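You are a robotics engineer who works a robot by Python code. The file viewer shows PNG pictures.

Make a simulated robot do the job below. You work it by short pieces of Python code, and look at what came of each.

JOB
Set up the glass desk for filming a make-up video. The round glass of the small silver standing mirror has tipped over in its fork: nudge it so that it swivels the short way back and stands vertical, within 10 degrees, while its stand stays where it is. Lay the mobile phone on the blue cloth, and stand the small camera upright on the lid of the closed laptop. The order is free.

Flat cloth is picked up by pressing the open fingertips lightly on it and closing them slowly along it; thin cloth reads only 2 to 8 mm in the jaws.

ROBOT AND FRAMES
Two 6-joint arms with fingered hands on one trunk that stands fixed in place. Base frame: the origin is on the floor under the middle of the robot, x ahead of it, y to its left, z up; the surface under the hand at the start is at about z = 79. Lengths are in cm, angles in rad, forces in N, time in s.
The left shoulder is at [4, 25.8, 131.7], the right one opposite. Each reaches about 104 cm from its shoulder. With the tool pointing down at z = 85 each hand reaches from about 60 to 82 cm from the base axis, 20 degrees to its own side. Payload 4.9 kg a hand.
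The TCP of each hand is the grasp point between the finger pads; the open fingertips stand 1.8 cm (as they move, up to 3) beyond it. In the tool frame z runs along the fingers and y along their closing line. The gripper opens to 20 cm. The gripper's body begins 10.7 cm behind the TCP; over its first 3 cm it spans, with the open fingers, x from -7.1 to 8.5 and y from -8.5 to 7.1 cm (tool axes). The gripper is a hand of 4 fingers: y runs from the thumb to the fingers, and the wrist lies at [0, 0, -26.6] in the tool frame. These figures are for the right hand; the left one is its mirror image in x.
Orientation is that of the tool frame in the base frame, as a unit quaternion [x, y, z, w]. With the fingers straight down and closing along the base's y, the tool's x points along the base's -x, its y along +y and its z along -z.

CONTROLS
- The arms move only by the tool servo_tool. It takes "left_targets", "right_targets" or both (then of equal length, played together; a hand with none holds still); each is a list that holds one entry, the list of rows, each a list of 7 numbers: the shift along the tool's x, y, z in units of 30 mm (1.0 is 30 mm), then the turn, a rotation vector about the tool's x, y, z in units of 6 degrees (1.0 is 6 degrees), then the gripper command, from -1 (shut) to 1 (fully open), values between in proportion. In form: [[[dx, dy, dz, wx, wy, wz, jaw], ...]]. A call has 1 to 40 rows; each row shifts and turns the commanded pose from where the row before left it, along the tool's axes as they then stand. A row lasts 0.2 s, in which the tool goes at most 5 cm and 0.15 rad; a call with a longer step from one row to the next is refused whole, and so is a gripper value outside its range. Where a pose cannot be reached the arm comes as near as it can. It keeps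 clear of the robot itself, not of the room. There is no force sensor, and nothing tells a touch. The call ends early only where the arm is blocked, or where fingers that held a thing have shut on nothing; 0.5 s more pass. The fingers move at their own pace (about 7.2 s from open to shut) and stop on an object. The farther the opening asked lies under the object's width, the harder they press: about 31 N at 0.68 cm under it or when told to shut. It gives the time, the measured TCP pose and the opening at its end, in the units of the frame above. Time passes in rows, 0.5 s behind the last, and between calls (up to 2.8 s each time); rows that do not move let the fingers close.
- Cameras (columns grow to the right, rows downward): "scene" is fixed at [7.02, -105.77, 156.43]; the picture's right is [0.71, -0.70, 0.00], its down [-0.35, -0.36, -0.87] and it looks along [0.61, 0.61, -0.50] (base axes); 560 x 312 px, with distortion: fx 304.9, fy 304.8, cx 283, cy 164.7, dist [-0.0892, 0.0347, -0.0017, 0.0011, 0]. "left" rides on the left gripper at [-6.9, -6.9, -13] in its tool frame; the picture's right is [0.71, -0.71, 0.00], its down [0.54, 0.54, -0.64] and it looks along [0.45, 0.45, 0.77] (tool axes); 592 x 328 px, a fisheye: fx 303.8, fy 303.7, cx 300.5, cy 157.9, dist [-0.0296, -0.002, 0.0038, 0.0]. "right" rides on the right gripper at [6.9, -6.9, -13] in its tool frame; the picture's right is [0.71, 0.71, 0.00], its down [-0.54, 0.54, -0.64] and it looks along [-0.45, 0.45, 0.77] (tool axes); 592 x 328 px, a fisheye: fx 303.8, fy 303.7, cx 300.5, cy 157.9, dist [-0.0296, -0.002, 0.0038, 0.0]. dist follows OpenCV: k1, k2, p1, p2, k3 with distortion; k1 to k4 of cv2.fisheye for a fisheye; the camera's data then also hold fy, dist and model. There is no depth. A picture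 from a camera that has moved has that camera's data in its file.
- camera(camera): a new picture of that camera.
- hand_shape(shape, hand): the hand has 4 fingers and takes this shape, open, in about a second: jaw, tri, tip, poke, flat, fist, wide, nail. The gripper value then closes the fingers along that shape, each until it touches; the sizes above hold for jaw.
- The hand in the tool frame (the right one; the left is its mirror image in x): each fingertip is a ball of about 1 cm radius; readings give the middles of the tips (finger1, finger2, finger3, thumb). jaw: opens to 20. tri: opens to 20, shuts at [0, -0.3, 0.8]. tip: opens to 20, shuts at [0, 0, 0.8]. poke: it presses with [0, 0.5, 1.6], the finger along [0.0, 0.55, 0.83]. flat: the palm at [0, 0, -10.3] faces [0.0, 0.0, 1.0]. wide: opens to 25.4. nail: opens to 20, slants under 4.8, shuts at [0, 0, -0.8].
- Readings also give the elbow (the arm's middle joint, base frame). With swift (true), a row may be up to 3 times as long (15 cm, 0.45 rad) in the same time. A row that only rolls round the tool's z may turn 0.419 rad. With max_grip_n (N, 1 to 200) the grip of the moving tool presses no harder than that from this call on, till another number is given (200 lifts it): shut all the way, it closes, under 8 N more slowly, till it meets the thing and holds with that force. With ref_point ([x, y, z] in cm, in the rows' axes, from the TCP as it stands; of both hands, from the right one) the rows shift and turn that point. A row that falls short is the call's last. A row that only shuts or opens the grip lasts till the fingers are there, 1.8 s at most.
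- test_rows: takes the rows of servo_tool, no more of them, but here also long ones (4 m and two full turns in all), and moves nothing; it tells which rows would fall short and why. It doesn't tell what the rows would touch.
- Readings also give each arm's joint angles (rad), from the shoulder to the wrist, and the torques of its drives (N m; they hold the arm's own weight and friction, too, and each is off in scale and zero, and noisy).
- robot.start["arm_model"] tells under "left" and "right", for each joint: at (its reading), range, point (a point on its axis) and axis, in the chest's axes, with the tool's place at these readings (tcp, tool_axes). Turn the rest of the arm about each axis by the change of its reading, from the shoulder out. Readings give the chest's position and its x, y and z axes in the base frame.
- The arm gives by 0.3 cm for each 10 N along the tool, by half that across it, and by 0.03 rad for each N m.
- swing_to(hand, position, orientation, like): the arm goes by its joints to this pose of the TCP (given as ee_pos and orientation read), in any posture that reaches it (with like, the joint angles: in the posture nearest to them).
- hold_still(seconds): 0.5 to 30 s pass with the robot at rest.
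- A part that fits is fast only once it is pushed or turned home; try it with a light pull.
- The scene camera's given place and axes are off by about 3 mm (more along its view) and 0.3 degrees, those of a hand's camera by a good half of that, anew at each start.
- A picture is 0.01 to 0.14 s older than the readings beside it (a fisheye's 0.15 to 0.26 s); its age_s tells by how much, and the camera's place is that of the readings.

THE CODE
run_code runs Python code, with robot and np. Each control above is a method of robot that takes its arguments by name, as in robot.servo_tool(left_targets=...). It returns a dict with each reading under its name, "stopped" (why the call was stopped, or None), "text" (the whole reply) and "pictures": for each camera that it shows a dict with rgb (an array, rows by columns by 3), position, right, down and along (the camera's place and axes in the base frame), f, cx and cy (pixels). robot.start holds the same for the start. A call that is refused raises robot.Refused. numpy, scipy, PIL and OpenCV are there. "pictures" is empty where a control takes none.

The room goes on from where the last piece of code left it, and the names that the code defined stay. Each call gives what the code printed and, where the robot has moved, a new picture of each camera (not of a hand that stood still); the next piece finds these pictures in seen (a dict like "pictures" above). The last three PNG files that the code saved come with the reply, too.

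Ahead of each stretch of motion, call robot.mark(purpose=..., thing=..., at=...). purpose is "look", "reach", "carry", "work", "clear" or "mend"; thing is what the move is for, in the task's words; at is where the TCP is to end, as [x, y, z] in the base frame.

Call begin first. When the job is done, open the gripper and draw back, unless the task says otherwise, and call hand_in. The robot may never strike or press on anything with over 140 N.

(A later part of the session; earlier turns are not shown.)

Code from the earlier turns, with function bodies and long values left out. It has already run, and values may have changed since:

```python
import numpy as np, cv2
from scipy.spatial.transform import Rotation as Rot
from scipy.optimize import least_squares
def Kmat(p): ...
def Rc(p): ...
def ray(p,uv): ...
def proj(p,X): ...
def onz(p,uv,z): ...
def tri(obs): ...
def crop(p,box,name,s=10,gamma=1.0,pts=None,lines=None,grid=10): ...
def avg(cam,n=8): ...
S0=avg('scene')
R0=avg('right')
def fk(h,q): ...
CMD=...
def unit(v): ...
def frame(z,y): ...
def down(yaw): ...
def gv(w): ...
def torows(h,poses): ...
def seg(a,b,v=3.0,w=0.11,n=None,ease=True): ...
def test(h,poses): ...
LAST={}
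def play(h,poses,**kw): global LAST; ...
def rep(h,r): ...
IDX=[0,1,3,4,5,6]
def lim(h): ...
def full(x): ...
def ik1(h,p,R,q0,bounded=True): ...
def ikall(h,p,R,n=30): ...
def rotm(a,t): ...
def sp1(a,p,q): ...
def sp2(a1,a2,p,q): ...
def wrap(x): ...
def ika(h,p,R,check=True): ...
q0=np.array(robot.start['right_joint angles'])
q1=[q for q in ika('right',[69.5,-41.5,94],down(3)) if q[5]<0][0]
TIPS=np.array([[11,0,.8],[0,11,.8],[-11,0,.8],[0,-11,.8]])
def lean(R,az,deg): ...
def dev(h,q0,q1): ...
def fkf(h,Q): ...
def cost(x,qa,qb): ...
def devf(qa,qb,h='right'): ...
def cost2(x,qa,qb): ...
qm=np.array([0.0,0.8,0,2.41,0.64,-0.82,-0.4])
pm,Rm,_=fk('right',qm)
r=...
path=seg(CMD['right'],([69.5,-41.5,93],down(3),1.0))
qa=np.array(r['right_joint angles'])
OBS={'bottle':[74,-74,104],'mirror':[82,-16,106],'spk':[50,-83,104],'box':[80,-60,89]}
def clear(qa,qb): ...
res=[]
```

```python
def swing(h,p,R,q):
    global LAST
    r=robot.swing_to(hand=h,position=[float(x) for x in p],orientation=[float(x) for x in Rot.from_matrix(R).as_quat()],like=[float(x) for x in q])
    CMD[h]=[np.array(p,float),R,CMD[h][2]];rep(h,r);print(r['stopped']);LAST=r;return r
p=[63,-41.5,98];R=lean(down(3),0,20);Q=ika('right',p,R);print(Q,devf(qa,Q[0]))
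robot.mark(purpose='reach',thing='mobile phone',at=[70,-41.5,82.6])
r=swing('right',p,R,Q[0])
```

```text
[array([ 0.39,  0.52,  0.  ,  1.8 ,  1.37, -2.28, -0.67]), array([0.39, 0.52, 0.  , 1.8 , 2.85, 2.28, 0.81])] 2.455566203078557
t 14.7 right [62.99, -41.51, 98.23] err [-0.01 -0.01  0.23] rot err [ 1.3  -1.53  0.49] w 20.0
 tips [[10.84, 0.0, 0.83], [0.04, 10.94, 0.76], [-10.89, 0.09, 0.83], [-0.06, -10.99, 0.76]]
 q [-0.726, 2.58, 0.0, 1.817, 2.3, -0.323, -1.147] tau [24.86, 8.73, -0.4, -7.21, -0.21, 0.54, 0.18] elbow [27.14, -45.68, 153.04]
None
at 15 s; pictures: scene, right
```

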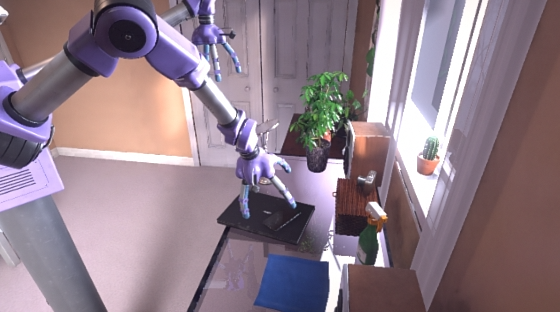

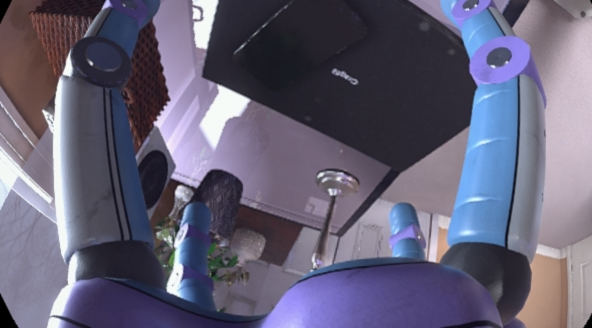

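```python
R1=avg('right');qc=np.array(r['right_joint angles'])
crop(R1,(195,0,395,120),'a.png',8,0.55)
crop(R1,(290,155,380,280),'b.png',8,0.8)
res=[]
for x in (54,58,62,66,69.5):
  for y in (-46,-41.5,-37,-33):
    for z in (92,95,98,101):
      for ln in (0,10,20):
       for yaw in (3,):
        R=lean(down(yaw),0,ln);Q=ika('right',[x,y,z],R);Qu=[q for q in ika('right',[x,y,z],R,False) if q[3]>0.1 and q[1]>1.57]
        for q in Q:
            if q[1]<1.3 and q[5]<0: res.append((round(float(devf(qc,q)),1),len(Q),round(float(Qu[0][1]),2) if Qu else None,x,y,z,ln,q,clear(qc,q)))
res.sort(key=lambda r:r[0])
for r_ in res[:10]:print(r_)
for s in np.linspace(0,1,11):
    p,R,pts=fk('right',qc+(q1-qc)*s);T=p+TIPS@R.T
    print(round(s,1),p,R[:,2],'elbow',pts[3],'tips min',T.min(0),'max',T.max(0))
```

```text
right noise 4.407068743945903
(4.5, 4, 2.0, 54, -46, 101, 20, array([ 0.09,  1.14,  0.  ,  2.04,  1.66, -1.84, -0.62]), ({'bottle': 23, 'mirror': 26, 'spk': 23, 'box': 20}, 93.4))
(4.8, 4, 2.05, 54, -46, 98, 20, array([ 0.04,  1.09,  0.  ,  2.03,  1.58, -1.81, -0.66]), ({'bottle': 23, 'mirror': 26, 'spk': 23, 'box': 20}, 93.3))
(5.6, 4, 2.11, 54, -46, 95, 20, array([ 0.01,  1.03,  0.  ,  2.  ,  1.5 , -1.78, -0.7 ]), ({'bottle': 23, 'mirror': 26, 'spk': 23, 'box': 20}, 90.5))
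(7.2, 4, 2.18, 54, -46, 92, 20, array([-0.02,  0.96,  0.  ,  1.98,  1.42, -1.75, -0.75]), ({'bottle': 23, 'mirror': 26, 'spk': 23, 'box': 20}, 87.5))
(8.1, 3, 2.3, 54, -46, 101, 10, array([ 0.31,  0.84,  0.  ,  1.91,  1.88, -2.49, -0.38]), ({'bottle': 23, 'mirror': 26, 'spk': 21, 'box': 20}, 93.4))
(8.3, 3, 2.32, 54, -46, 98, 10, array([ 0.26,  0.82,  0.  ,  1.9 ,  1.77, -2.39, -0.47]), ({'bottle': 22, 'mirror': 26, 'spk': 20, 'box': 20}, 93.4))
(8.6, 3, 2.28, 54, -41.5, 98, 20, array([ 0.12,  0.86,  0.  ,  2.08,  1.54, -2.07, -0.54]), ({'bottle': 24, 'mirror': 26, 'spk': 24, 'box': 20}, 92.3))
(8.6, 3, 2.25, 54, -41.5, 101, 20, array([ 0.17,  0.89,  0.  ,  2.1 ,  1.63, -2.15, -0.47]), ({'bottle': 24, 'mirror': 26, 'spk': 24, 'box': 20}, 93.4))
(8.7, 3, 2.28, 58, -46, 101, 20, array([ 0.27,  0.86,  0.  ,  1.92,  1.6 , -2.13, -0.62]), ({'bottle': 22, 'mirror': 26, 'spk': 20, 'box': 20}, 93.4))
(9.0, 3, 2.35, 54, -46, 95, 10, array([ 0.21,  0.8 ,  0.  ,  1.88,  1.67, -2.3 , -0.56]), ({'bottle': 22, 'mirror': 26, 'spk': 20, 'box': 20}, 92.0))
0.0 [ 62.97 -41.57  98.19] [ 0.37  0.02 -0.93] elbow [ 27.45 -45.7  153.17] tips min [ 53.05 -52.53  93.4 ] max [ 73.48 -30.57 101.48]
0.1 [ 63.75 -50.17 103.83] [ 0.41 -0.02 -0.91] elbow [ 21.03 -52.37 151.96] tips min [ 54.04 -61.18  98.6 ] max [ 74.12 -39.18 107.59]
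0.2 [ 62.59 -58.35 107.26] [ 0.43 -0.07 -0.9 ] elbow [ 15.02 -57.65 148.14] tips min [ 53.05 -69.36 101.75] max [ 72.81 -47.45 111.32]
0.3 [ 60.3  -65.26 108.01] [ 0.43 -0.1  -0.9 ] elbow [ 10.33 -61.25 142.14] tips min [ 50.89 -76.18 102.45] max [ 70.41 -54.5  112.14]
0.4 [ 57.93 -70.04 106.14] [ 0.41 -0.11 -0.91] elbow [  7.68 -62.99 134.65] tips min [ 48.55 -80.81 100.78] max [ 67.95 -59.45 110.04]
0.5 [ 56.42 -72.03 102.26] [ 0.36 -0.1  -0.93] elbow [  7.46 -62.77 126.61] tips min [ 46.96 -82.63  97.4 ] max [ 66.46 -61.59 105.63]
0.6 [ 56.46 -70.88  97.48] [ 0.3  -0.06 -0.95] elbow [  9.7  -60.61 119.04] tips min [ 46.77 -81.38  93.38] max [ 66.62 -60.48 100.06]
0.7 [ 58.23 -66.65  93.17] [ 0.23 -0.01 -0.97] elbow [ 14.02 -56.62 112.89] tips min [ 48.19 -77.17  89.98] max [ 68.64 -56.16  94.8 ]
0.8 [ 61.46 -59.82  90.61] [ 0.14  0.03 -0.99] elbow [ 19.76 -51.01 108.89] tips min [ 50.97 -70.49  88.36] max [ 72.18 -49.1   91.27]
0.9 [ 65.48 -51.15  90.73] [ 0.06  0.04 -1.  ] elbow [ 26.   -44.07 107.49] tips min [ 54.62 -62.03  89.31] max [ 76.44 -40.19  90.56]
1.0 [ 69.5 -41.5  94. ] [ 0. -0. -1.] elbow [ 31.75 -36.18 108.75] tips min [ 58.51 -52.49  93.2 ] max [ 80.48 -30.52  93.2 ]
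at 15 s; pictures: a.png, b.png
```

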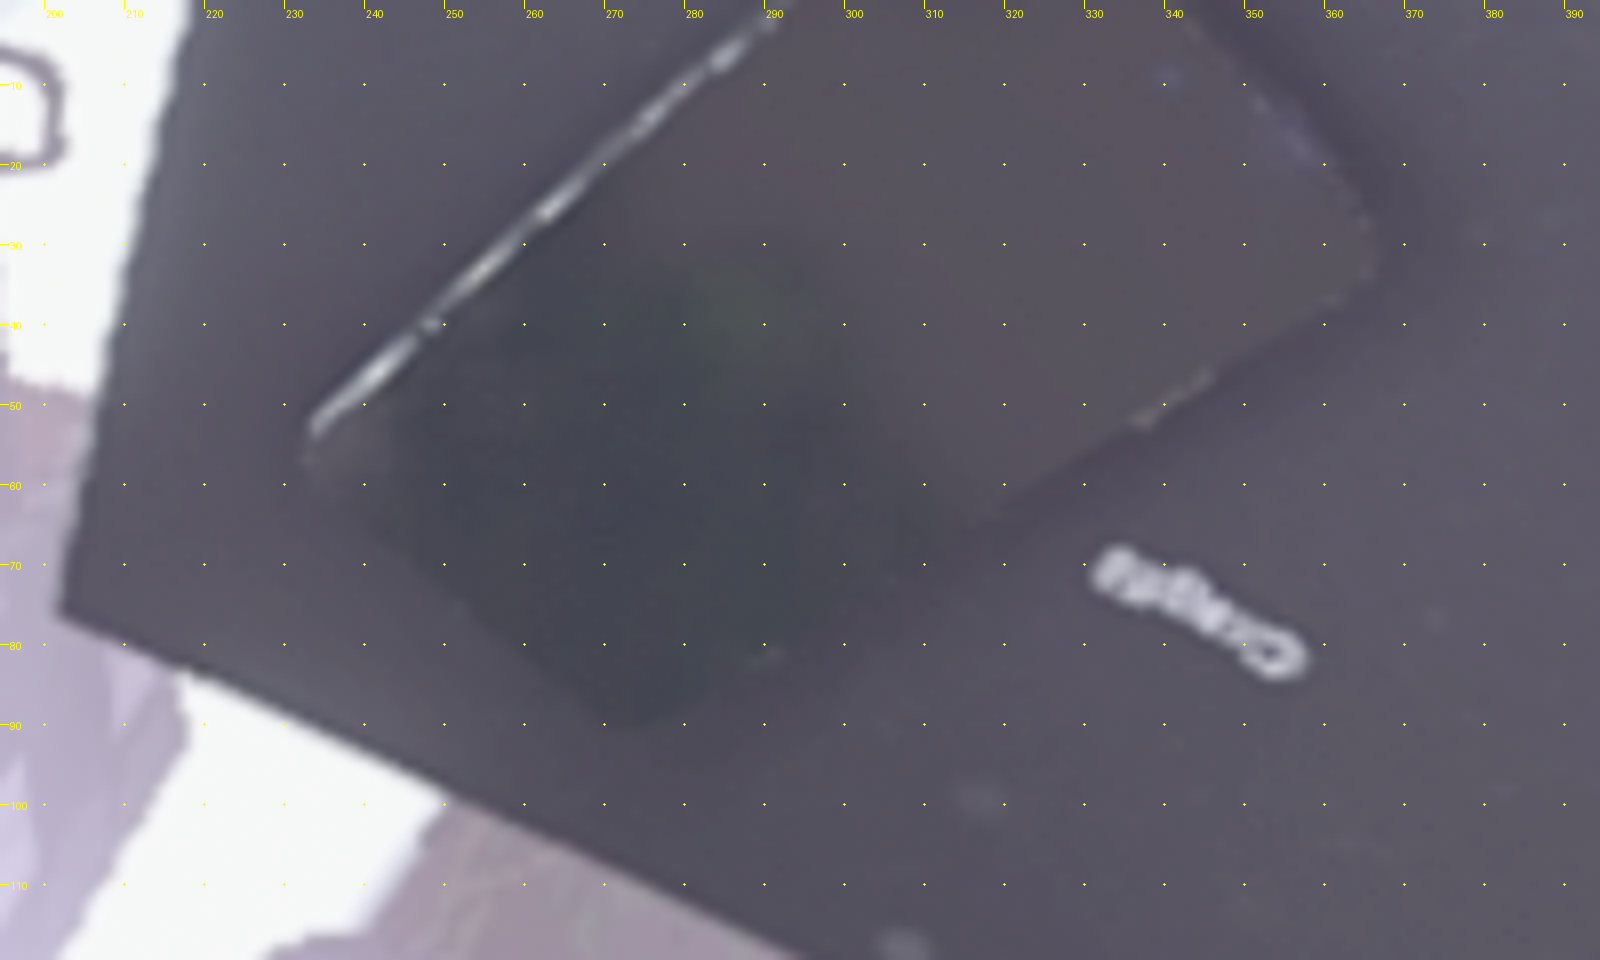

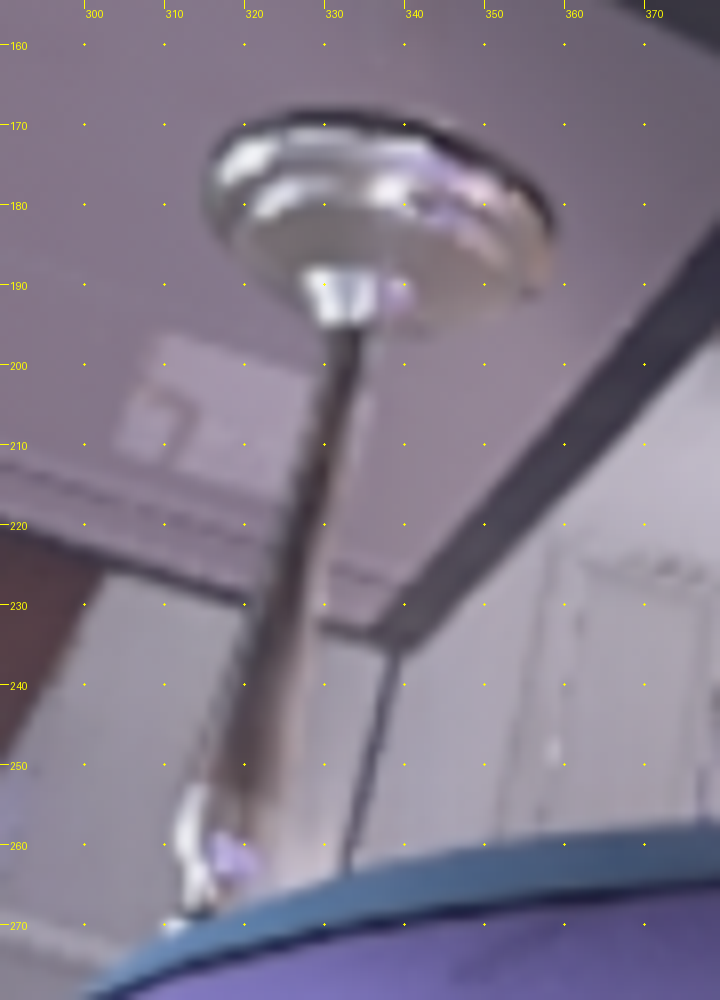

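```python
for r_ in [a for a in res if a[2] and a[2]>2.66][:8]:print(r_)
p=[55,-46,97];R=lean(down(3),0,20);Q=ika('right',p,R)
like=np.array([0.06,-0.4,2.0,1.8,-0.4,-1.5,-0.66])
for q in Q:
    d1=q[IDX]-like[:6];d2=q[IDX]-like[IDX]
    print(q,round(devf(qc,q),1),clear(qc,q),[[round(float(np.linalg.norm(d,o)),2) for o in (1,2,np.inf)] for d in (d1,d2)])
print(test('right',[([55,-46,97],R,1.0),([70,-41.5,82.6],down(3),1.0)]))
X,e=tri([(S0,(266.8,211.7)),(R0,(267.5,123.8)),(R1,(344.3,76))]);print(X,e)
X,e=tri([(S0,(314,205.3)),(R0,(213.5,157)),(R1,(201,76.5))]);print(X,e)
X,e=tri([(S0,(277,198.8)),(R0,(267.7,152.6)),(R1,(307.3,117.7))]);print(X,e)
print(onz(R1,[(291,2),(263,25.5),(234,52.5),(234,60),(268,89),(279,89),(320,64),(363,37),(362,21),(344,2)],81.5))
```

```text
(15.5, 2, 2.67, 54, -37, 95, 10, array([ 0.26,  0.47,  0.  ,  1.98,  1.68, -2.71, -0.27]), ({'bottle': 24, 'mirror': 26, 'spk': 23, 'box': 20}, 89.9))
(15.8, 2, 2.67, 58, -37, 95, 20, array([ 0.23,  0.48,  0.  ,  1.98,  1.32, -2.29, -0.6 ]), ({'bottle': 23, 'mirror': 26, 'spk': 22, 'box': 20}, 88.0))
(16.0, 2, 2.69, 54, -37, 92, 10, array([ 0.22,  0.45,  0.  ,  1.95,  1.52, -2.55, -0.42]), ({'bottle': 23, 'mirror': 26, 'spk': 22, 'box': 20}, 87.6))
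(16.0, 2, 2.69, 58, -37, 92, 20, array([ 0.19,  0.46,  0.  ,  1.96,  1.23, -2.19, -0.69]), ({'bottle': 22, 'mirror': 26, 'spk': 22, 'box': 20}, 85.6))
(16.1, 2, 2.78, 54, -33, 92, 20, array([ 0.1 ,  0.37,  0.  ,  2.1 ,  1.2 , -2.29, -0.6 ]), ({'bottle': 24, 'mirror': 26, 'spk': 25, 'box': 20}, 84.5))
(16.1, 2, 2.75, 54, -33, 95, 20, array([ 0.15,  0.39,  0.  ,  2.13,  1.32, -2.41, -0.49]), ({'bottle': 24, 'mirror': 25, 'spk': 25, 'box': 20}, 86.9))
(16.1, 2, 2.73, 62, -37, 101, 20, array([ 0.43,  0.41,  0.  ,  1.89,  1.45, -2.53, -0.48]), ({'bottle': 22, 'mirror': 23, 'spk': 20, 'box': 20}, 92.1))
(16.2, 2, 2.74, 62, -37, 98, 20, array([ 0.38,  0.4 ,  0.  ,  1.88,  1.34, -2.4 , -0.59]), ({'bottle': 21, 'mirror': 23, 'spk': 20, 'box': 19}, 89.9))
[ 0.08  0.99  0.    1.99  1.54 -1.87 -0.68] 6.1 ({'bottle': 23, 'mirror': 26, 'spk': 22, 'box': 20}, 92.3) [[3.98, 2.2, 1.47], [3.94, 2.42, 1.94]]
[ 0.08  0.99  0.    1.99 -2.8   1.87  1.27] 20.0 ({'bottle': 21, 'mirror': 21, 'spk': 28, 'box': 18}, 92.4) [[11.07, 5.99, 4.6], [9.31, 4.78, 3.37]]
[-0.54  2.15  0.    1.99  1.73 -0.64 -0.75] 0.2 ({'bottle': 25, 'mirror': 26, 'spk': 28, 'box': 20}, 92.5) [[4.22, 2.73, 2.55], [6.42, 3.49, 2.55]]
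[-0.54  2.15  0.    1.99 -1.74  0.64  2.06] 7.7 ({'bottle': 22, 'mirror': 20, 'spk': 28, 'box': 18}, 92.5) [[11.3, 5.76, 3.56], [9.54, 4.55, 2.72]]
every row is in reach
right fingertips at the last pose, as now bent (base frame): [[59.1, -42.1, 81.8], [69.4, -30.6, 81.8], [80.9, -40.9, 81.8], [70.6, -52.5, 81.8]]
[ 68.87 -34.47  80.72] [array([ 0.3, -0.5]), array([0.2, 0.6]), array([ 1.7, -2.7])]
[ 84.75 -45.19  81.34] [array([ 0.3, -0.9]), array([-0.1, -0.2]), array([ 1.6, -2. ])]
[ 77.43 -31.4   81.04] [array([ 0.4, -0.7]), array([-0.2,  0.1]), array([ 2. , -1.9])]
[[ 67.27 -44.92  81.5 ]
 [ 71.76 -44.79  81.5 ]
 [ 77.61 -44.55  81.5 ]
 [ 78.56 -43.83  81.5 ]
 [ 78.44 -38.07  81.5 ]
 [ 77.15 -37.27  81.5 ]
 [ 70.08 -37.42  81.5 ]
 [ 63.94 -37.78  81.5 ]
 [ 62.9  -39.33  81.5 ]
 [ 63.05 -41.92  81.5 ]]
at 15 s; pictures: scene
```

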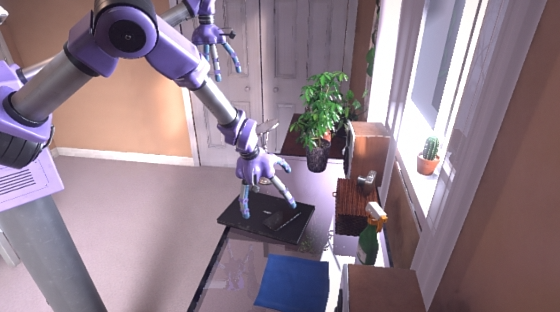

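```python
def t1(h,poses): return test(h,poses).split('\n')[0]
G=([70.5,-41.3,82.6],down(2),1.0)
print(t1('right',[G]))
print(t1('right',seg(CMD['right'],G)))
for v in ([61,-43,97],[59,-44,97],[57,-45,97],[55,-46,97]):
    a=(np.array(v,float),R,1.0)
    print(v,t1('right',[a,G]));print('   ',t1('right',seg(CMD['right'],a)+seg(a,G)))
```

```text
every row is in reach
every row is in reach
[61, -43, 97] every row is in reach
    every row is in reach
[59, -44, 97] every row is in reach
    every row is in reach
[57, -45, 97] every row is in reach
    every row is in reach
[55, -46, 97] every row is in reach
    every row is in reach
at 15 s; pictures: scene
```

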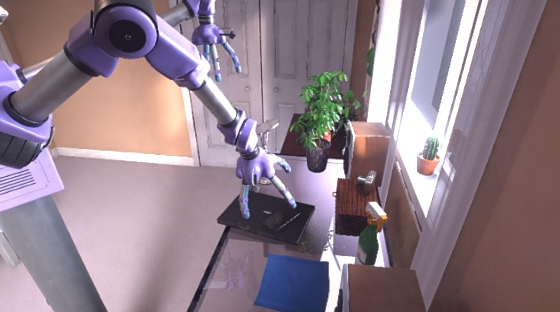

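```python
def follow(qs,qe,up=True):
    q=qs.copy();out=[]
    for s in np.linspace(0,1,201):
        p,R,_=fk('right',qs+(qe-qs)*s);R=Rot.from_matrix(R).as_matrix()
        Q=[a for a in ika('right',p,R,False) if a[3]>0.17 and a[1]>=1.5]
        if not Q: continue
        a=min(Q,key=lambda a:np.linalg.norm(wrap(a-q))+(5 if a[1]<1.57 else 0));q=q+wrap(a-q);out.append(q)
    return np.array(out)
print(follow(q0,qm)[::20])
print(follow(qa,np.array([0.39,0.52,0,1.8,1.37,-2.28,-0.67]))[::20])
print(t1('right',[([80,-30,82.6],down(2),1.0)]))
print(t1('right',[([95,-30,82.6],down(2),1.0)]))
print(t1('right',[([69.5,-41.5,108],down(2),1.0)]))
print(t1('right',[([45,-50,110],down(2),1.0),([35,-40,132],down(-21),1.0)]))
```

```text
[[ 0.38  2.33  0.    2.11 -1.35  1.9   1.72]
 [ 0.35  2.18  0.    2.14 -1.15  1.63  1.51]
 [ 0.31  2.02  0.    2.17 -0.95  1.36  1.3 ]
 [ 0.27  1.87  0.    2.2  -0.75  1.08  1.09]
 [ 0.23  1.72  0.    2.23 -0.56  0.81  0.87]
 [ 0.15  1.61  0.    2.27 -0.06  0.47  0.4 ]
 [-0.    1.77  0.    2.3   1.11  0.48 -0.8 ]
 [-0.14  1.92  0.    2.33  1.65  0.75 -1.43]
 [-0.26  2.08  0.    2.36  1.92  0.98 -1.72]
 [-0.36  2.23  0.    2.39  2.13  1.09 -1.85]]
[[-0.42  2.35  0.    2.41  2.25  1.09 -1.88]
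 [-0.34  2.16  0.    2.35  2.17  0.76 -1.76]
 [-0.26  1.98  0.    2.29  2.08  0.42 -1.64]
 [-0.18  1.8   0.    2.23  1.99  0.08 -1.52]
 [-0.1   1.61  0.    2.17  1.9  -0.26 -1.39]
 [-0.17  1.73  0.    2.1   2.09 -0.29 -1.54]
 [-0.29  1.91  0.    2.04  2.25 -0.24 -1.65]
 [-0.43  2.09  0.    1.98  2.33 -0.21 -1.64]
 [-0.55  2.28  0.    1.92  2.32 -0.2  -1.48]
 [-0.67  2.46  0.    1.85  2.31 -0.25 -1.29]]
right hand would fall short: row 1 (row 1: the arm is stretched; short by 2.0 cm and 0.035 rad; no clear posture reaches the last pose from here; it does with the tool turned by [0.017, -0.524, 0.0] rad about the base axes)
right hand would fall short: row 1 (row 1: the arm is stretched; short by 14.7 cm and 0.14 rad; no clear posture reaches the last pose from here)
right hand would fall short: row 1 (row 1: joint 5 at its end (1 is at the shoulder); short by 5.9 cm and 0.175 rad; no clear posture reaches the last pose from here; it does with the tool turned by [0.192, -0.175, 0.0] rad about the base axes)
right hand would fall short: row 2 (row 2: joint 4 at its end (1 is at the shoulder); short by 4.5 cm and 0.07 rad; another posture of the arm reaches the last pose)
at 15 s; pictures: scene
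```

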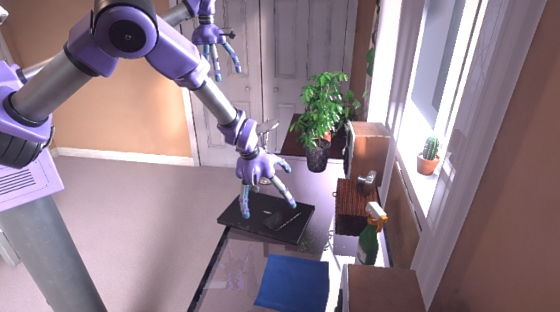

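```python
def jac(h,q):
    p,R,_=fk(h,q);J=[]
    for i in IDX:
        d=q.copy();d[i]+=1e-5;p2,R2,_=fk(h,d);J.append(np.r_[(p2-p)/100,0.3*Rot.from_matrix(R2@np.linalg.inv(R)).as_rotvec()]/1e-5)
    return np.array(J).T
EC=np.array([4.03,-25.82-37.4,131.73])
qf=np.array([-0.27,np.pi/2,0,1.97,1.85,-0.95,-0.85])
for v in (1.55,1.56,1.57,1.58,1.59):
    q=qf.copy();q[1]=v;print(v,np.linalg.det(jac('right',q))*1e6)
pf,Rf,pts=fk('right',qf);Rf=Rot.from_matrix(Rf).as_matrix();nf=unit(pts[5]-pts[3])
print(pf,Rf.T,pts[3],pts[5],nf)
J=jac('right',qf);U,S_,Vt=np.linalg.svd(J);print(S_,U[:,-1],Vt[-1]);print('dq2/dx',np.linalg.pinv(J,1e-2)[1])
T=pf+TIPS@Rf.T;print(T)
path=seg(CMD['right'],(pf-0.3*nf,Rf,1.0),v=2);print(len(path),t1('right',path))
```

```text
1.55 -12.46538481523618
1.56 -6.5011733838598005
1.57 -0.5363113776463737
1.58 5.42860458463011
1.59 11.392978061187984
[ 54.58 -43.11  97.69] [[-0.91  0.18 -0.37]
 [ 0.05  0.94  0.33]
 [ 0.41  0.29 -0.87]] [  7.18 -63.14 130.85] [ 43.74 -50.69 120.73] [ 0.92  0.31 -0.25]
[0.77 0.69 0.53 0.2  0.1  0.  ] [ 0.77  0.26 -0.21 -0.15  0.51  0.1 ] [ 0.35 -0.59 -0.   -0.22 -0.66  0.22]
dq2/dx [-0.76  0.36  1.69 -1.92  1.3  -0.97]
[[ 44.87 -40.91  92.93]
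 [ 55.46 -32.53 100.66]
 [ 64.93 -44.86 101.06]
 [ 54.35 -53.24  93.33]]
6 every row is in reach
at 15 s; pictures: scene
```

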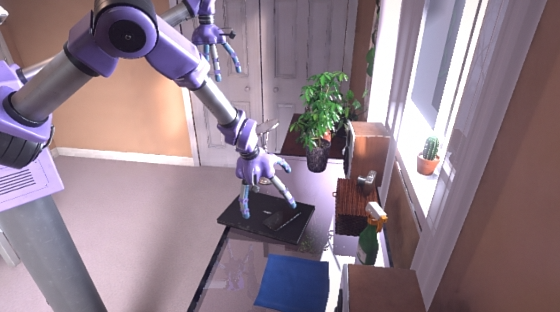

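```python
def foldpose(q1_,q4_,R,beyond):
    q=qf.copy();q[0]=q1_;q[3]=q4_;pts=fk('right',q)[2];n=unit(pts[5]-pts[3]);return (pts[5]-beyond*n+26.57*R[:,2],R,1.0)
A=foldpose(-0.22,1.97,Rf,-0.3)
path=seg(CMD['right'],A,n=7)+[foldpose(-0.225,1.97,Rf,0.1),foldpose(-0.24,1.965,Rf,0.3),foldpose(-0.26,1.955,Rf,0.3),foldpose(-0.28,1.945,Rf,0.2)]
for p_,_,_ in path:print(p_)
robot.mark(purpose='mend',thing='mobile phone',at=[float(x) for x in path[-1][0]])
r=play('right',path)
```

```text
[ 62.24 -41.65  98.16]
[ 61.15 -41.87  98.39]
[ 59.86 -42.12  98.67]
[ 58.5  -42.39  98.96]
[ 57.21 -42.65  99.23]
[ 56.11 -42.87  99.46]
[ 55.36 -43.02  99.62]
[ 54.94 -43.14  99.51]
[ 54.67 -43.39  98.94]
[ 54.58 -43.77  98.11]
[ 54.57 -44.12  97.26]
t 16.9 right [54.89, -43.26, 99.08] err [0.32 0.86 1.82] rot err [-0.42  0.07  0.12] w 20.0
 tips [[10.84, 0.0, 0.83], [0.04, 10.94, 0.76], [-10.89, 0.09, 0.83], [-0.06, -10.99, 0.76]]
 q [-0.278, 1.651, 0.0, 1.967, 1.911, -0.908, -0.871] tau [13.72, 18.95, -0.41, 0.53, 0.11, 0.88, 0.16] elbow [7.94, -62.95, 133.73]
at 17 s; pictures: scene, right
```

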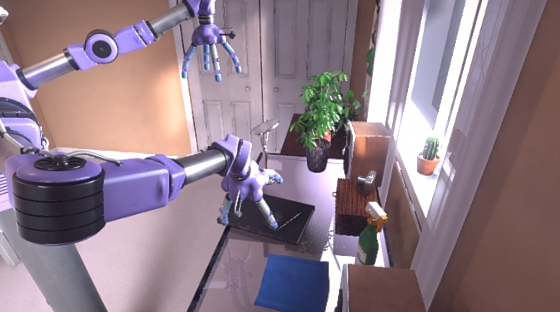

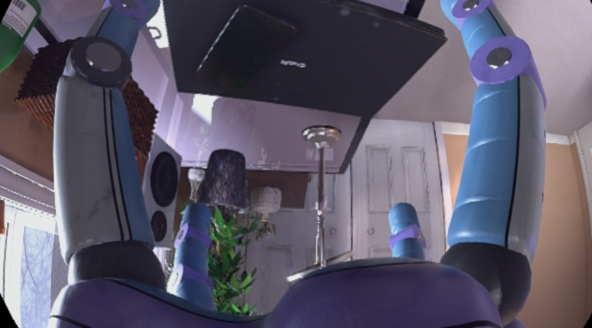

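```python
print(r['text'])
c=robot.camera(camera='right');print(c['text'])
R2=avg('right')
crop(R2,(270,110,380,300),'a.png',7,0.8)
crop(R2,(170,0,330,110),'b.png',9,0.55)
```

```text
time_s: 16.9
left_ee_pos: [73.67, 2.67, 129.43]
left_orientation: [0.186, 0.983, -0.001, 0.001]
left_grip_width: 19.98
left_shape: jaw
left_fingertips: [[-11.02, -0.01, 0.76], [0.02, 11.07, 0.81], [10.94, 0.08, 0.79], [0.05, -11.03, 0.82]]
left_joint angles: [1.778, -0.307, 0.0, 0.239, 2.082, 2.677, -2.742]
left_joint torques: [35.78, 1.79, 1.05, 10.16, -0.62, -0.15, 0.54]
left_elbow: [38.2, 14.29, 142.15]
right_ee_pos: [54.89, -43.26, 99.08]
right_orientation: [0.058, 0.965, 0.157, 0.201]
right_grip_width: 20.0
right_shape: jaw
right_fingertips: [[10.84, 0.0, 0.83], [0.04, 10.94, 0.76], [-10.89, 0.09, 0.83], [-0.06, -10.99, 0.76]]
right_joint angles: [-0.278, 1.651, 0.0, 1.967, 1.911, -0.908, -0.871]
right_joint torques: [13.72, 18.95, -0.41, 0.53, 0.11, 0.88, 0.16]
right_elbow: [7.94, -62.95, 133.73]
right hand out of reach, approached as far as the arm can: row 9 (row 9: the arm can't take that pose from this posture; short by 0.4 cm and 0.0 rad)
right joints allow a turn about the tool's z of: [3.84, -2.094]
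chest position: [0.03, -0.03, 131.73]
chest axes: [[1.0, 0.0, 0.0], [0.0, 1.0, 0.0001], [0.0, -0.0001, 1.0]]
taken
right noise 5.699346305756831
at 17 s; pictures: a.png, b.png
```

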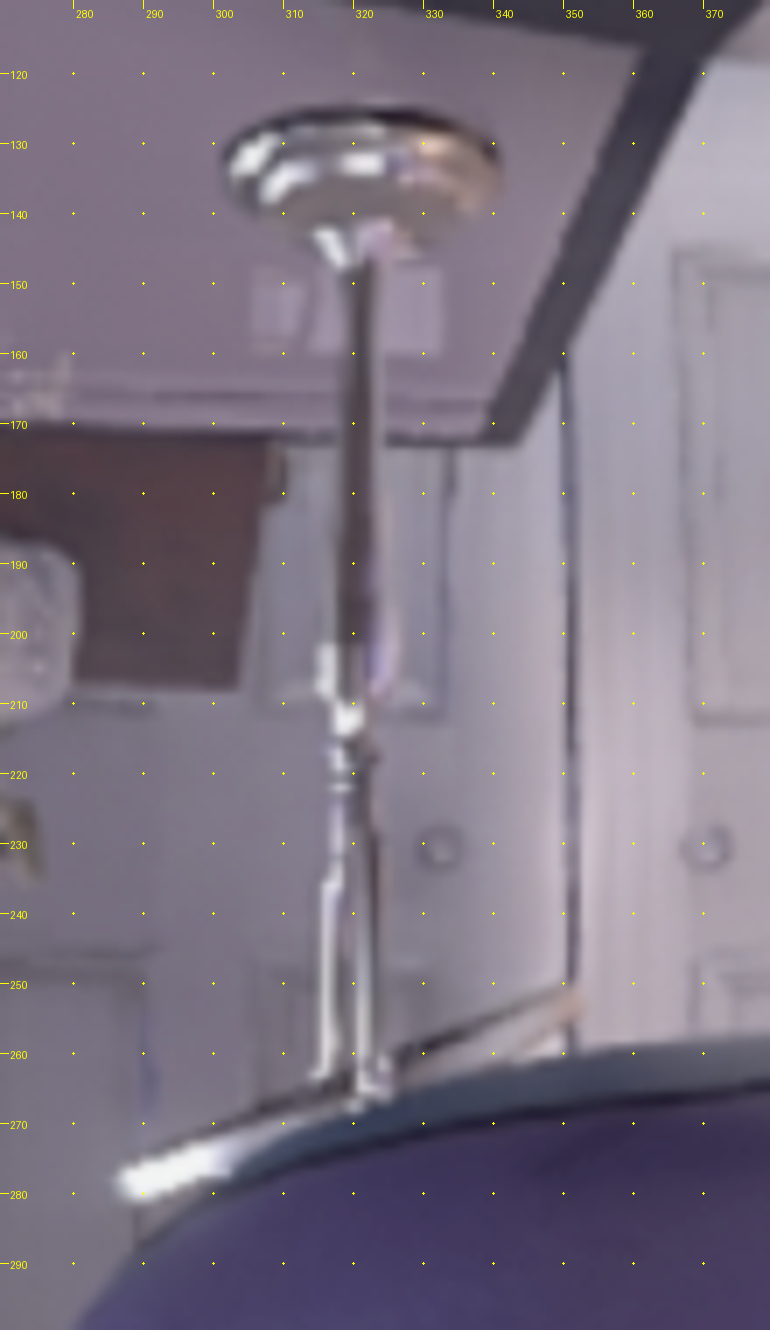

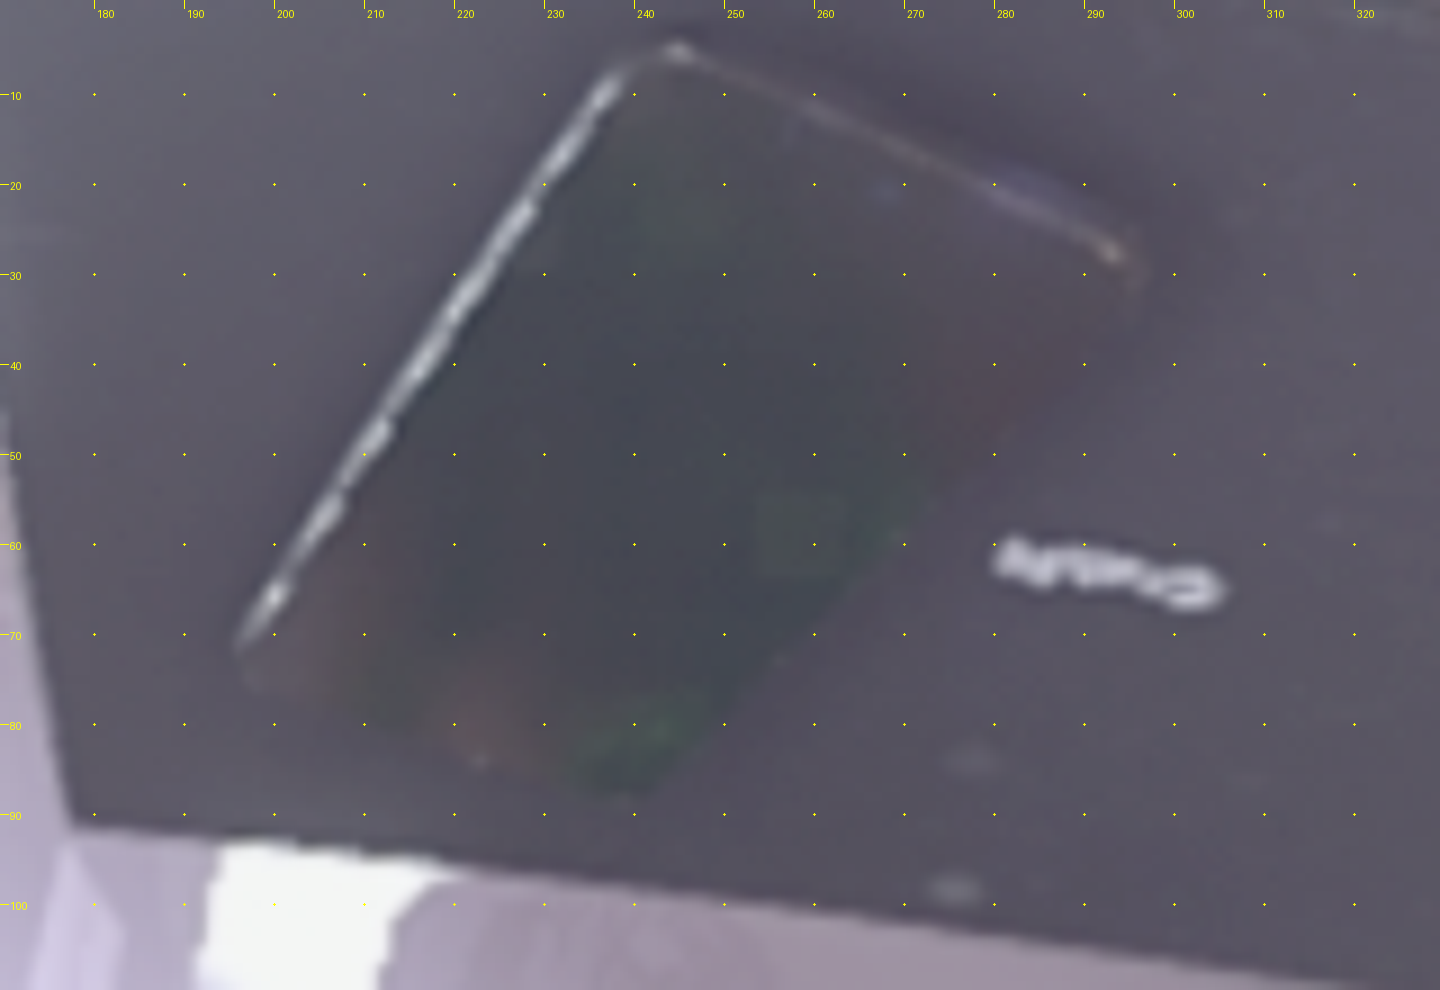

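```python
def sync(h,r):
    CMD[h][0]=np.array(r[h+'_ee_pos'],float);CMD[h][1]=Rot.from_quat(r[h+'_orientation']).as_matrix()
sync('right',r)
qn=np.array(r['right_joint angles']);print(fk('right',qn)[0]-CMD['right'][0])
v=np.linalg.svd(jac('right',qn))[2][-1];v*=-np.sign(v[1]);d=np.array([-0.07,-0.23,-0.06,0.05,0.15,-0.05]);print(v,d@v)
qt=qn+full(d)
for s in (0,.5,1):
    p,R,_=fk('right',qn+full(d)*s);print(p,R[:,2],(p+TIPS@R.T).min(0))
R=Rot.from_matrix(R).as_matrix();print(ika('right',p,R))
```

```text
[0.14 0.05 0.16]
[ 0.35 -0.58  0.02 -0.28 -0.63  0.26] -0.01223518998144387
[ 55.03 -43.21  99.24] [ 0.41  0.28 -0.87] [ 45.31 -53.35  94.49]
[ 55.05 -41.77  96.49] [ 0.44  0.38 -0.81] [ 45.62 -51.03  90.59]
[ 54.98 -40.65  93.83] [ 0.49  0.46 -0.74] [ 46.02 -48.76  86.58]
[array([-0.35,  1.42,  0.  ,  1.91,  1.96, -0.76, -0.92]), array([-0.35,  1.42,  0.  ,  1.91, -1.57,  0.76,  1.83]), array([-0.54,  1.72,  0.  ,  1.91,  2.29, -0.45, -1.22]), array([-0.54,  1.72,  0.  ,  1.91, -1.08,  0.45,  1.69])]
at 17 s; pictures: none, as the robot has not moved
```

```python
robot.mark(purpose='mend',thing='mobile phone',at=[float(x) for x in p])
r=swing('right',p,R,qt)
```

```text
t 18.3 right [55.0, -40.58, 93.84] err [0.02 0.07 0.01] rot err [-0.02  0.04 -0.07] w 20.0
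 tips [[10.84, 0.0, 0.83], [0.04, 10.94, 0.76], [-10.89, 0.09, 0.83], [-0.06, -10.99, 0.76]]
 q [-0.347, 1.421, 0.0, 1.908, 1.96, -0.757, -0.918] tau [12.7, 18.15, -0.26, 2.91, 0.22, 0.82, 0.3] elbow [5.59, -62.56, 125.24]
None
at 18 s; pictures: scene, right
```

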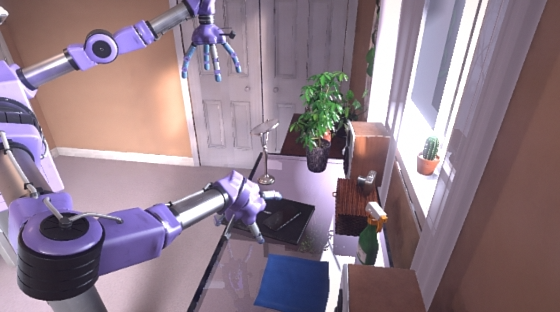

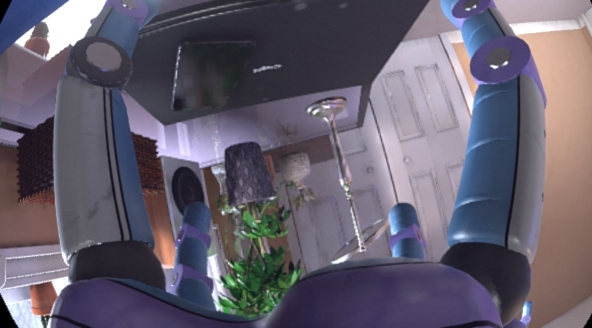

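```python
R3=avg('right');S3=avg('scene',3)
crop(R3,(150,0,370,135),'a.png',8,0.55)
crop(R3,(295,85,400,275),'b.png',7,0.8)
crop(R2,(320,0,460,130),'c.png',7,0.6)
```

```text
right noise 2.4620758096600754
scene noise 0.5316425133200887
at 18 s; pictures: a.png, b.png, c.png
```

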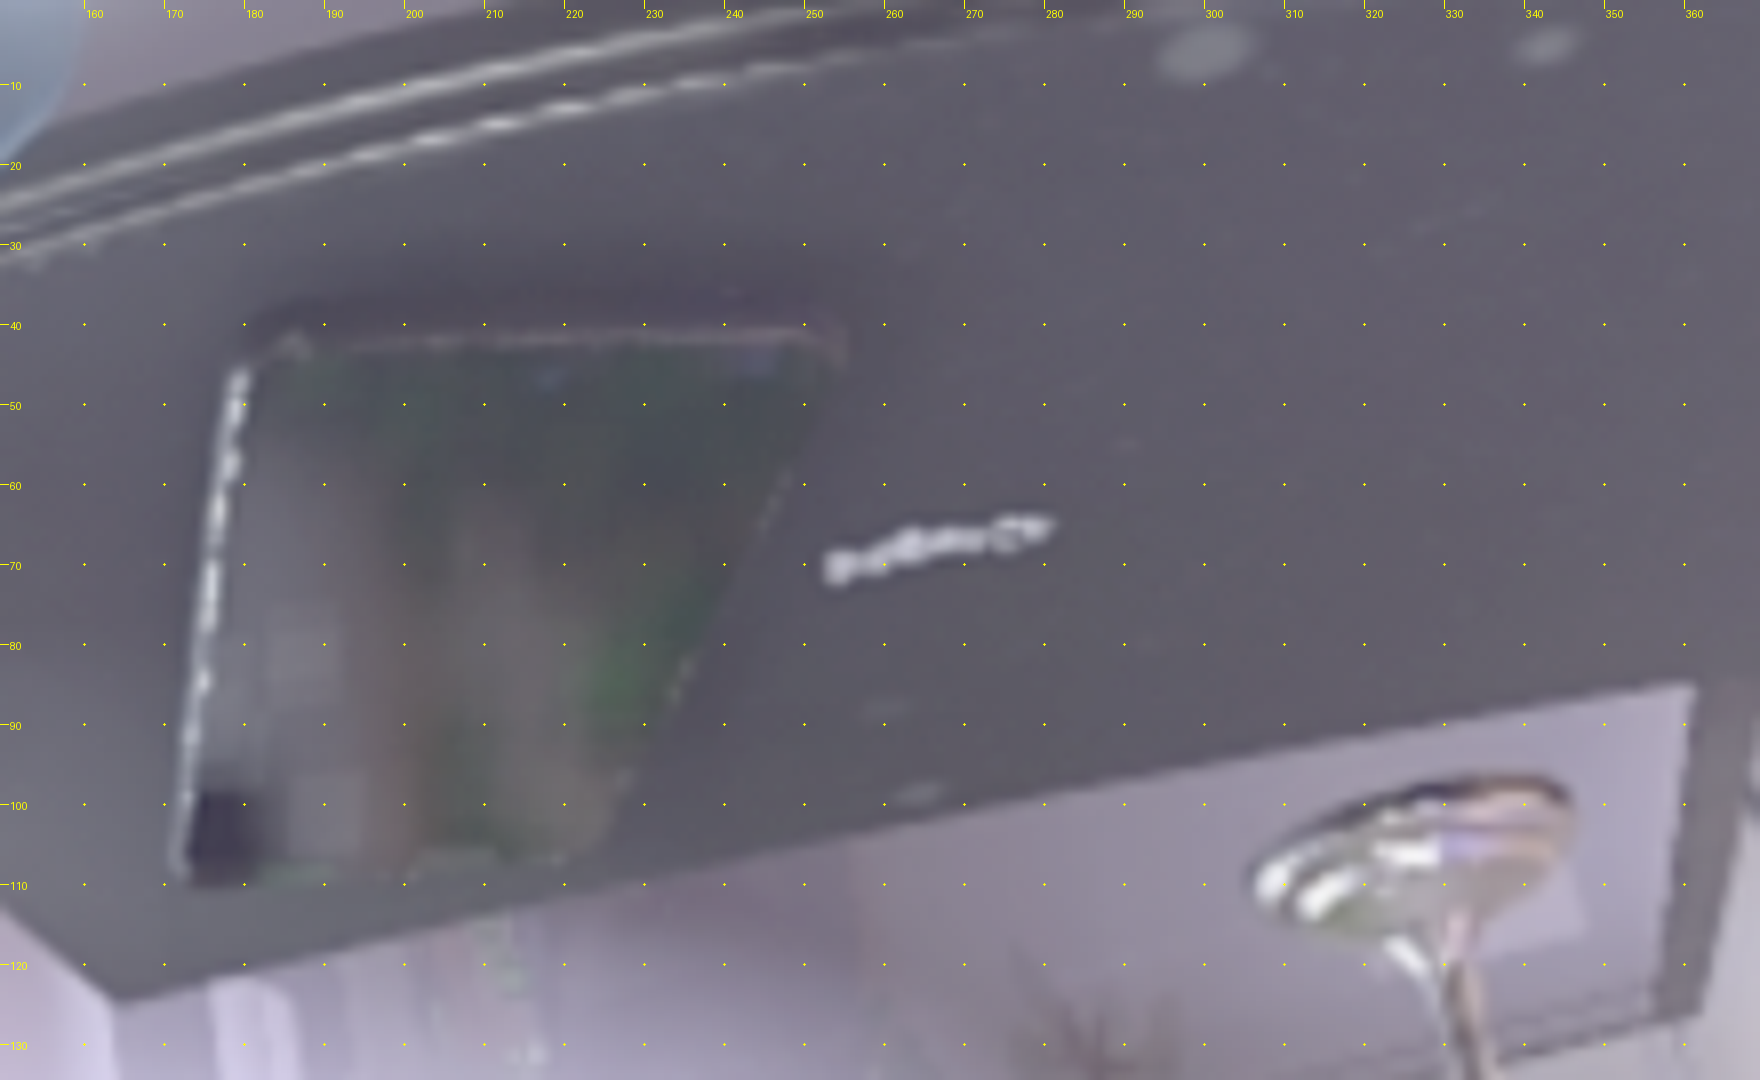

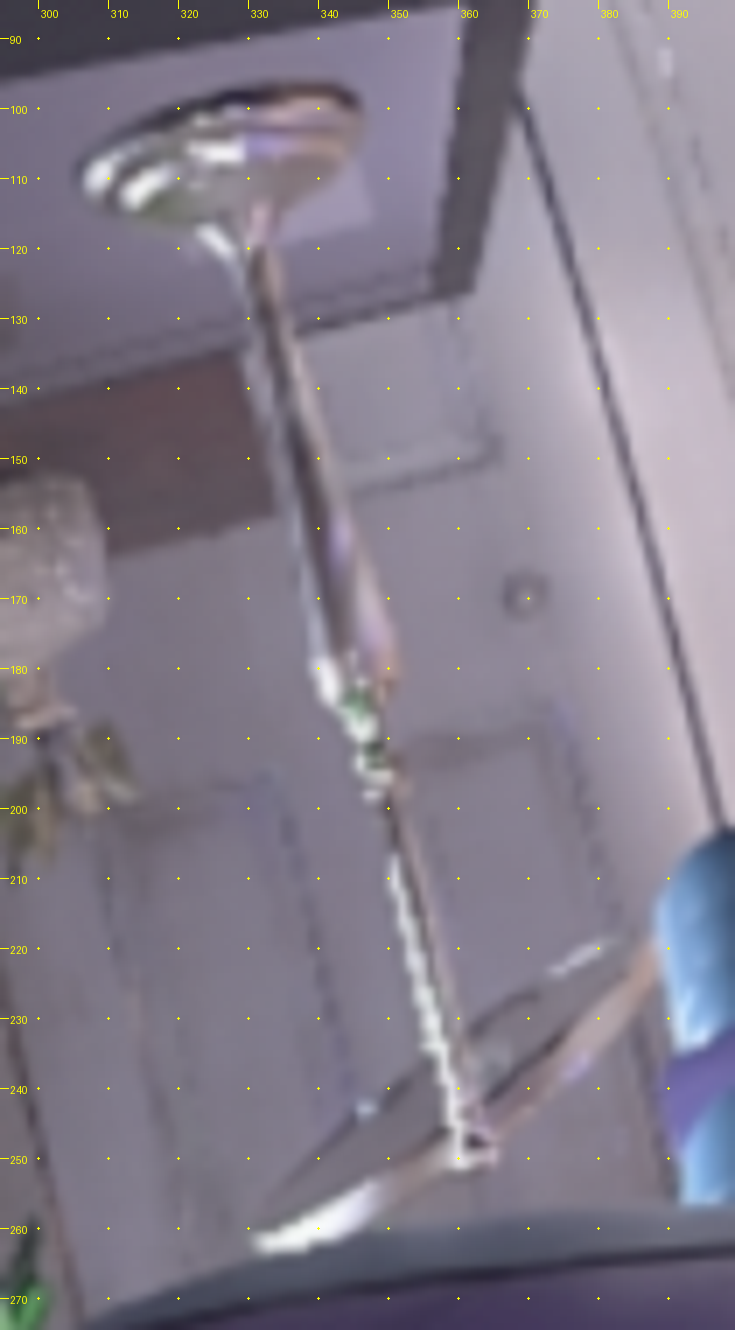

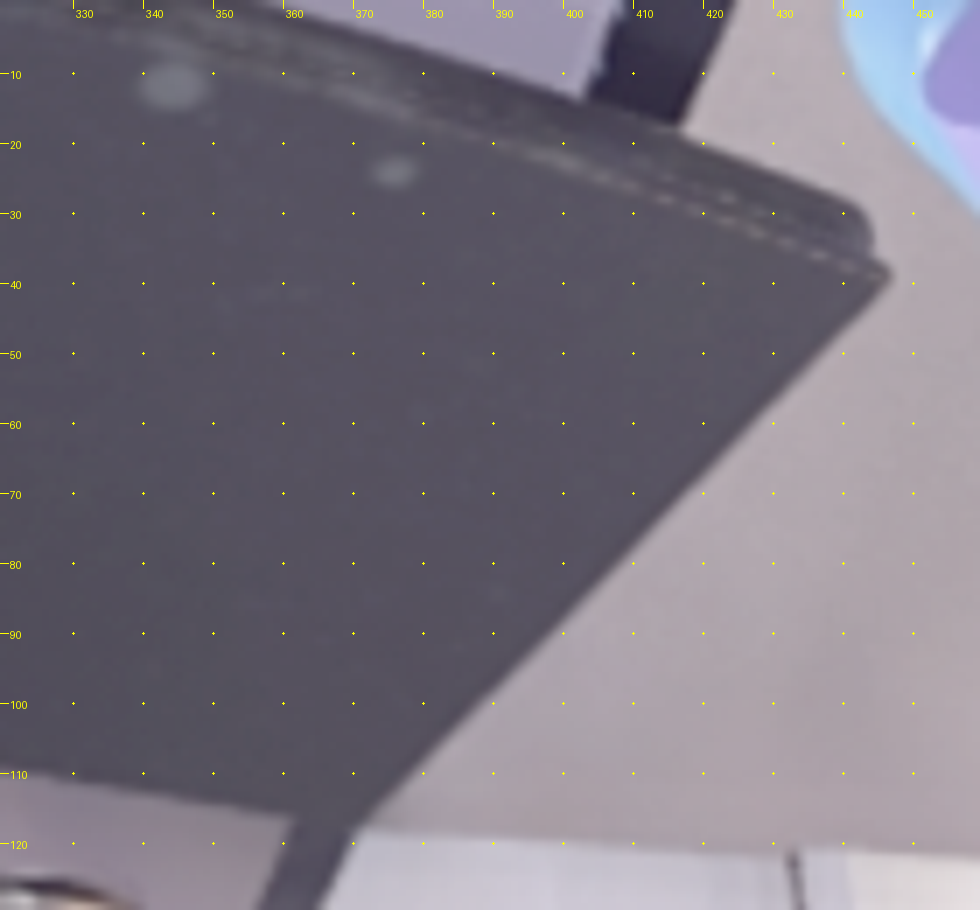

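```python
RAW={'S':S0,'R0':R0,'R1':R1,'R2':R2,'R3':R3}
OB={
'logo':dict(S=(266.8,211.7),R0=(267.5,123.8),R1=(344.3,76),R2=(292.7,63.3),R3=(266.7,67.8)),
'spot1':dict(S=(247.5,226.3),R0=(278,87.2),R2=(344.3,11.8),R3=(300.2,6.1)),
'spot2':dict(S=(238.7,222.6),R0=(295,89),R2=(375.8,24.1),R3=(342.8,5.1)),
'spot3':dict(S=(277,198.8),R0=(267.7,152.6),R1=(307.3,117.7),R2=(275.6,98.3),R3=(264.4,98.7)),
'spot4':dict(R0=(265.2,140.7),R1=(317,99.3),R2=(277.5,83.8),R3=(260,88)),
'lapFR':dict(S=(314.3,205.5),R0=(213.5,157),R1=(201,76.5),R2=(177.6,91.5),R3=(164,125.3)),
'lapNL':dict(S=(216.3,218.7),R0=(334.3,84.5),R2=(447.5,38.8)),
'phcam':dict(R1=(340.5,9),R2=(268,20.8),R3=(218.3,46.6)),
'desk':dict(S=(260,151.7),R0=(348.5,231.5),R1=(341.5,236.3),R2=(343.5,173.3),R3=(362,126.3)),
'pivN':dict(S=(261,133),R0=(305.3,247.5),R2=(322.3,264),R3=(362.3,247.5)),
'knob':dict(S=(275.5,89.3),R2=(332.5,231),R3=(369.5,169.3)),
}
def adj(p,x):
    q=dict(p);R=Rc(p);q['position']=np.array(p['position'])+R@x[:3];R2_=R@Rot.from_rotvec(np.radians(x[3:])).as_matrix()
    q['right'],q['down'],q['along']=R2_.T;return q
CAL={'S':np.zeros(6),'R':np.zeros(6),'L':np.zeros(6)}
def bundle():
    global V,PT
    names=list(OB);X0=np.concatenate([tri([(RAW[k],uv) for k,uv in OB[n].items()])[0] for n in names]);vs=[k for k in RAW if k!='S']
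    def views(x): return {k:adj(p,x[6*'SRL'.index(k[0]):][:6]+(0 if k=='S' else x[18+6*vs.index(k):][:6])) for k,p in RAW.items()}
    n0=18+6*len(vs)
    def f(x):
        Vv=views(x);e=[x[:6]/[.3,.3,.5,.25,.25,.25],x[6:12]/[.17,.17,.25,.17,.17,.17],x[12:18]/[.17,.17,.25,.17,.17,.17],x[18:n0]/0.04]
        for i,n in enumerate(names):
            for k,uv in OB[n].items(): e.append((proj(Vv[k],x[n0+3*i:n0+3*i+3])-uv)/0.4)
        return np.concatenate(e)
    s=least_squares(f,np.r_[np.zeros(n0),X0],loss='soft_l1',f_scale=2);x=s.x;V=views(x)
    for i,k in enumerate('SRL'): CAL[k]=x[6*i:6*i+6];print(k,CAL[k])
    PT={n:x[n0+3*i:n0+3*i+3] for i,n in enumerate(names)}
    for n in names: print(n,PT[n],{k:round(float(np.linalg.norm(proj(V[k],PT[n])-uv)),1) for k,uv in OB[n].items()})
bundle()
zt=PT['phcam'][2]
print(onz(V['R1'],[(291,2),(263,25.5),(234,52.5),(234,60),(268,89),(279,89),(320,64),(363,37),(362,21),(344,2)],zt))
print(onz(V['R2'],[(236.5,10),(216,41),(200,66),(200,76.5),(223,84),(247,82.5),(266,61.5),(293,27.7),(245,5.2)],zt))
print(onz(V['R3'],[(179,47),(172,104),(185,110),(215,107.5),(235,83),(247.5,60),(246,41),(200,42.5)],zt))
```

```text
S [-0.   -0.22 -0.25  0.32  0.02 -0.06]
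R [ 0.09  0.15  0.13 -0.3   0.01 -0.01]
L [-0.  0. -0.  0. -0.  0.]
logo [ 68.93 -34.31  81.5 ] {'S': 0.1, 'R0': 0.4, 'R1': 0.2, 'R2': 0.1, 'R3': 0.1}
spot1 [ 58.1  -35.64  81.46] {'S': 0.2, 'R0': 0.1, 'R2': 0.0, 'R3': 0.0}
spot2 [ 57.05 -31.78  81.4 ] {'S': 0.1, 'R0': 0.2, 'R2': 0.1, 'R3': 0.0}
spot3 [ 77.73 -31.1   81.48] {'S': 0.3, 'R0': 0.2, 'R1': 0.2, 'R2': 0.0, 'R3': 0.1}
spot4 [ 74.26 -33.07  81.46] {'R0': 0.4, 'R1': 0.2, 'R2': 0.2, 'R3': 0.1}
lapFR [ 85.46 -44.8   81.4 ] {'S': 0.3, 'R0': 0.1, 'R1': 0.2, 'R2': 0.2, 'R3': 0.2}
lapNL [ 52.13 -23.87  81.31] {'S': 0.4, 'R0': 0.2, 'R2': 0.2}
phcam [ 63.58 -41.43  82.36] {'R1': 0.1, 'R2': 0.2, 'R3': 0.1}
desk [103.25   9.43  79.27] {'S': 0.2, 'R0': 0.2, 'R1': 0.5, 'R2': 0.2, 'R3': 0.2}
pivN [ 81.1  -18.26 106.19] {'S': 0.0, 'R0': 1.4, 'R2': 2.7, 'R3': 1.0}
knob [182.63  80.46  84.28] {'S': 0.1, 'R2': 0.4, 'R3': 0.3}
[[ 66.92 -44.74  82.36]
 [ 71.28 -44.61  82.36]
 [ 76.97 -44.36  82.36]
 [ 77.9  -43.66  82.36]
 [ 77.8  -38.06  82.36]
 [ 76.54 -37.29  82.36]
 [ 69.66 -37.45  82.36]
 [ 63.68 -37.82  82.36]
 [ 62.68 -39.33  82.36]
 [ 62.82 -41.83  82.36]]
[[ 64.09 -44.98  82.36]
 [ 69.84 -44.64  82.36]
 [ 75.61 -44.39  82.36]
 [ 77.94 -43.48  82.36]
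 [ 77.78 -39.95  82.36]
 [ 75.4  -37.34  82.36]
 [ 69.78 -37.75  82.36]
 [ 62.85 -38.73  82.36]
 [ 63.01 -44.58  82.36]]
[[ 63.53 -45.02  82.36]
 [ 75.63 -44.46  82.36]
 [ 77.87 -42.54  82.36]
 [ 77.81 -38.45  82.36]
 [ 70.93 -37.64  82.36]
 [ 65.91 -37.81  82.36]
 [ 62.61 -39.09  82.36]
 [ 62.91 -43.24  82.36]]
at 18 s; pictures: none, as the robot has not moved
```

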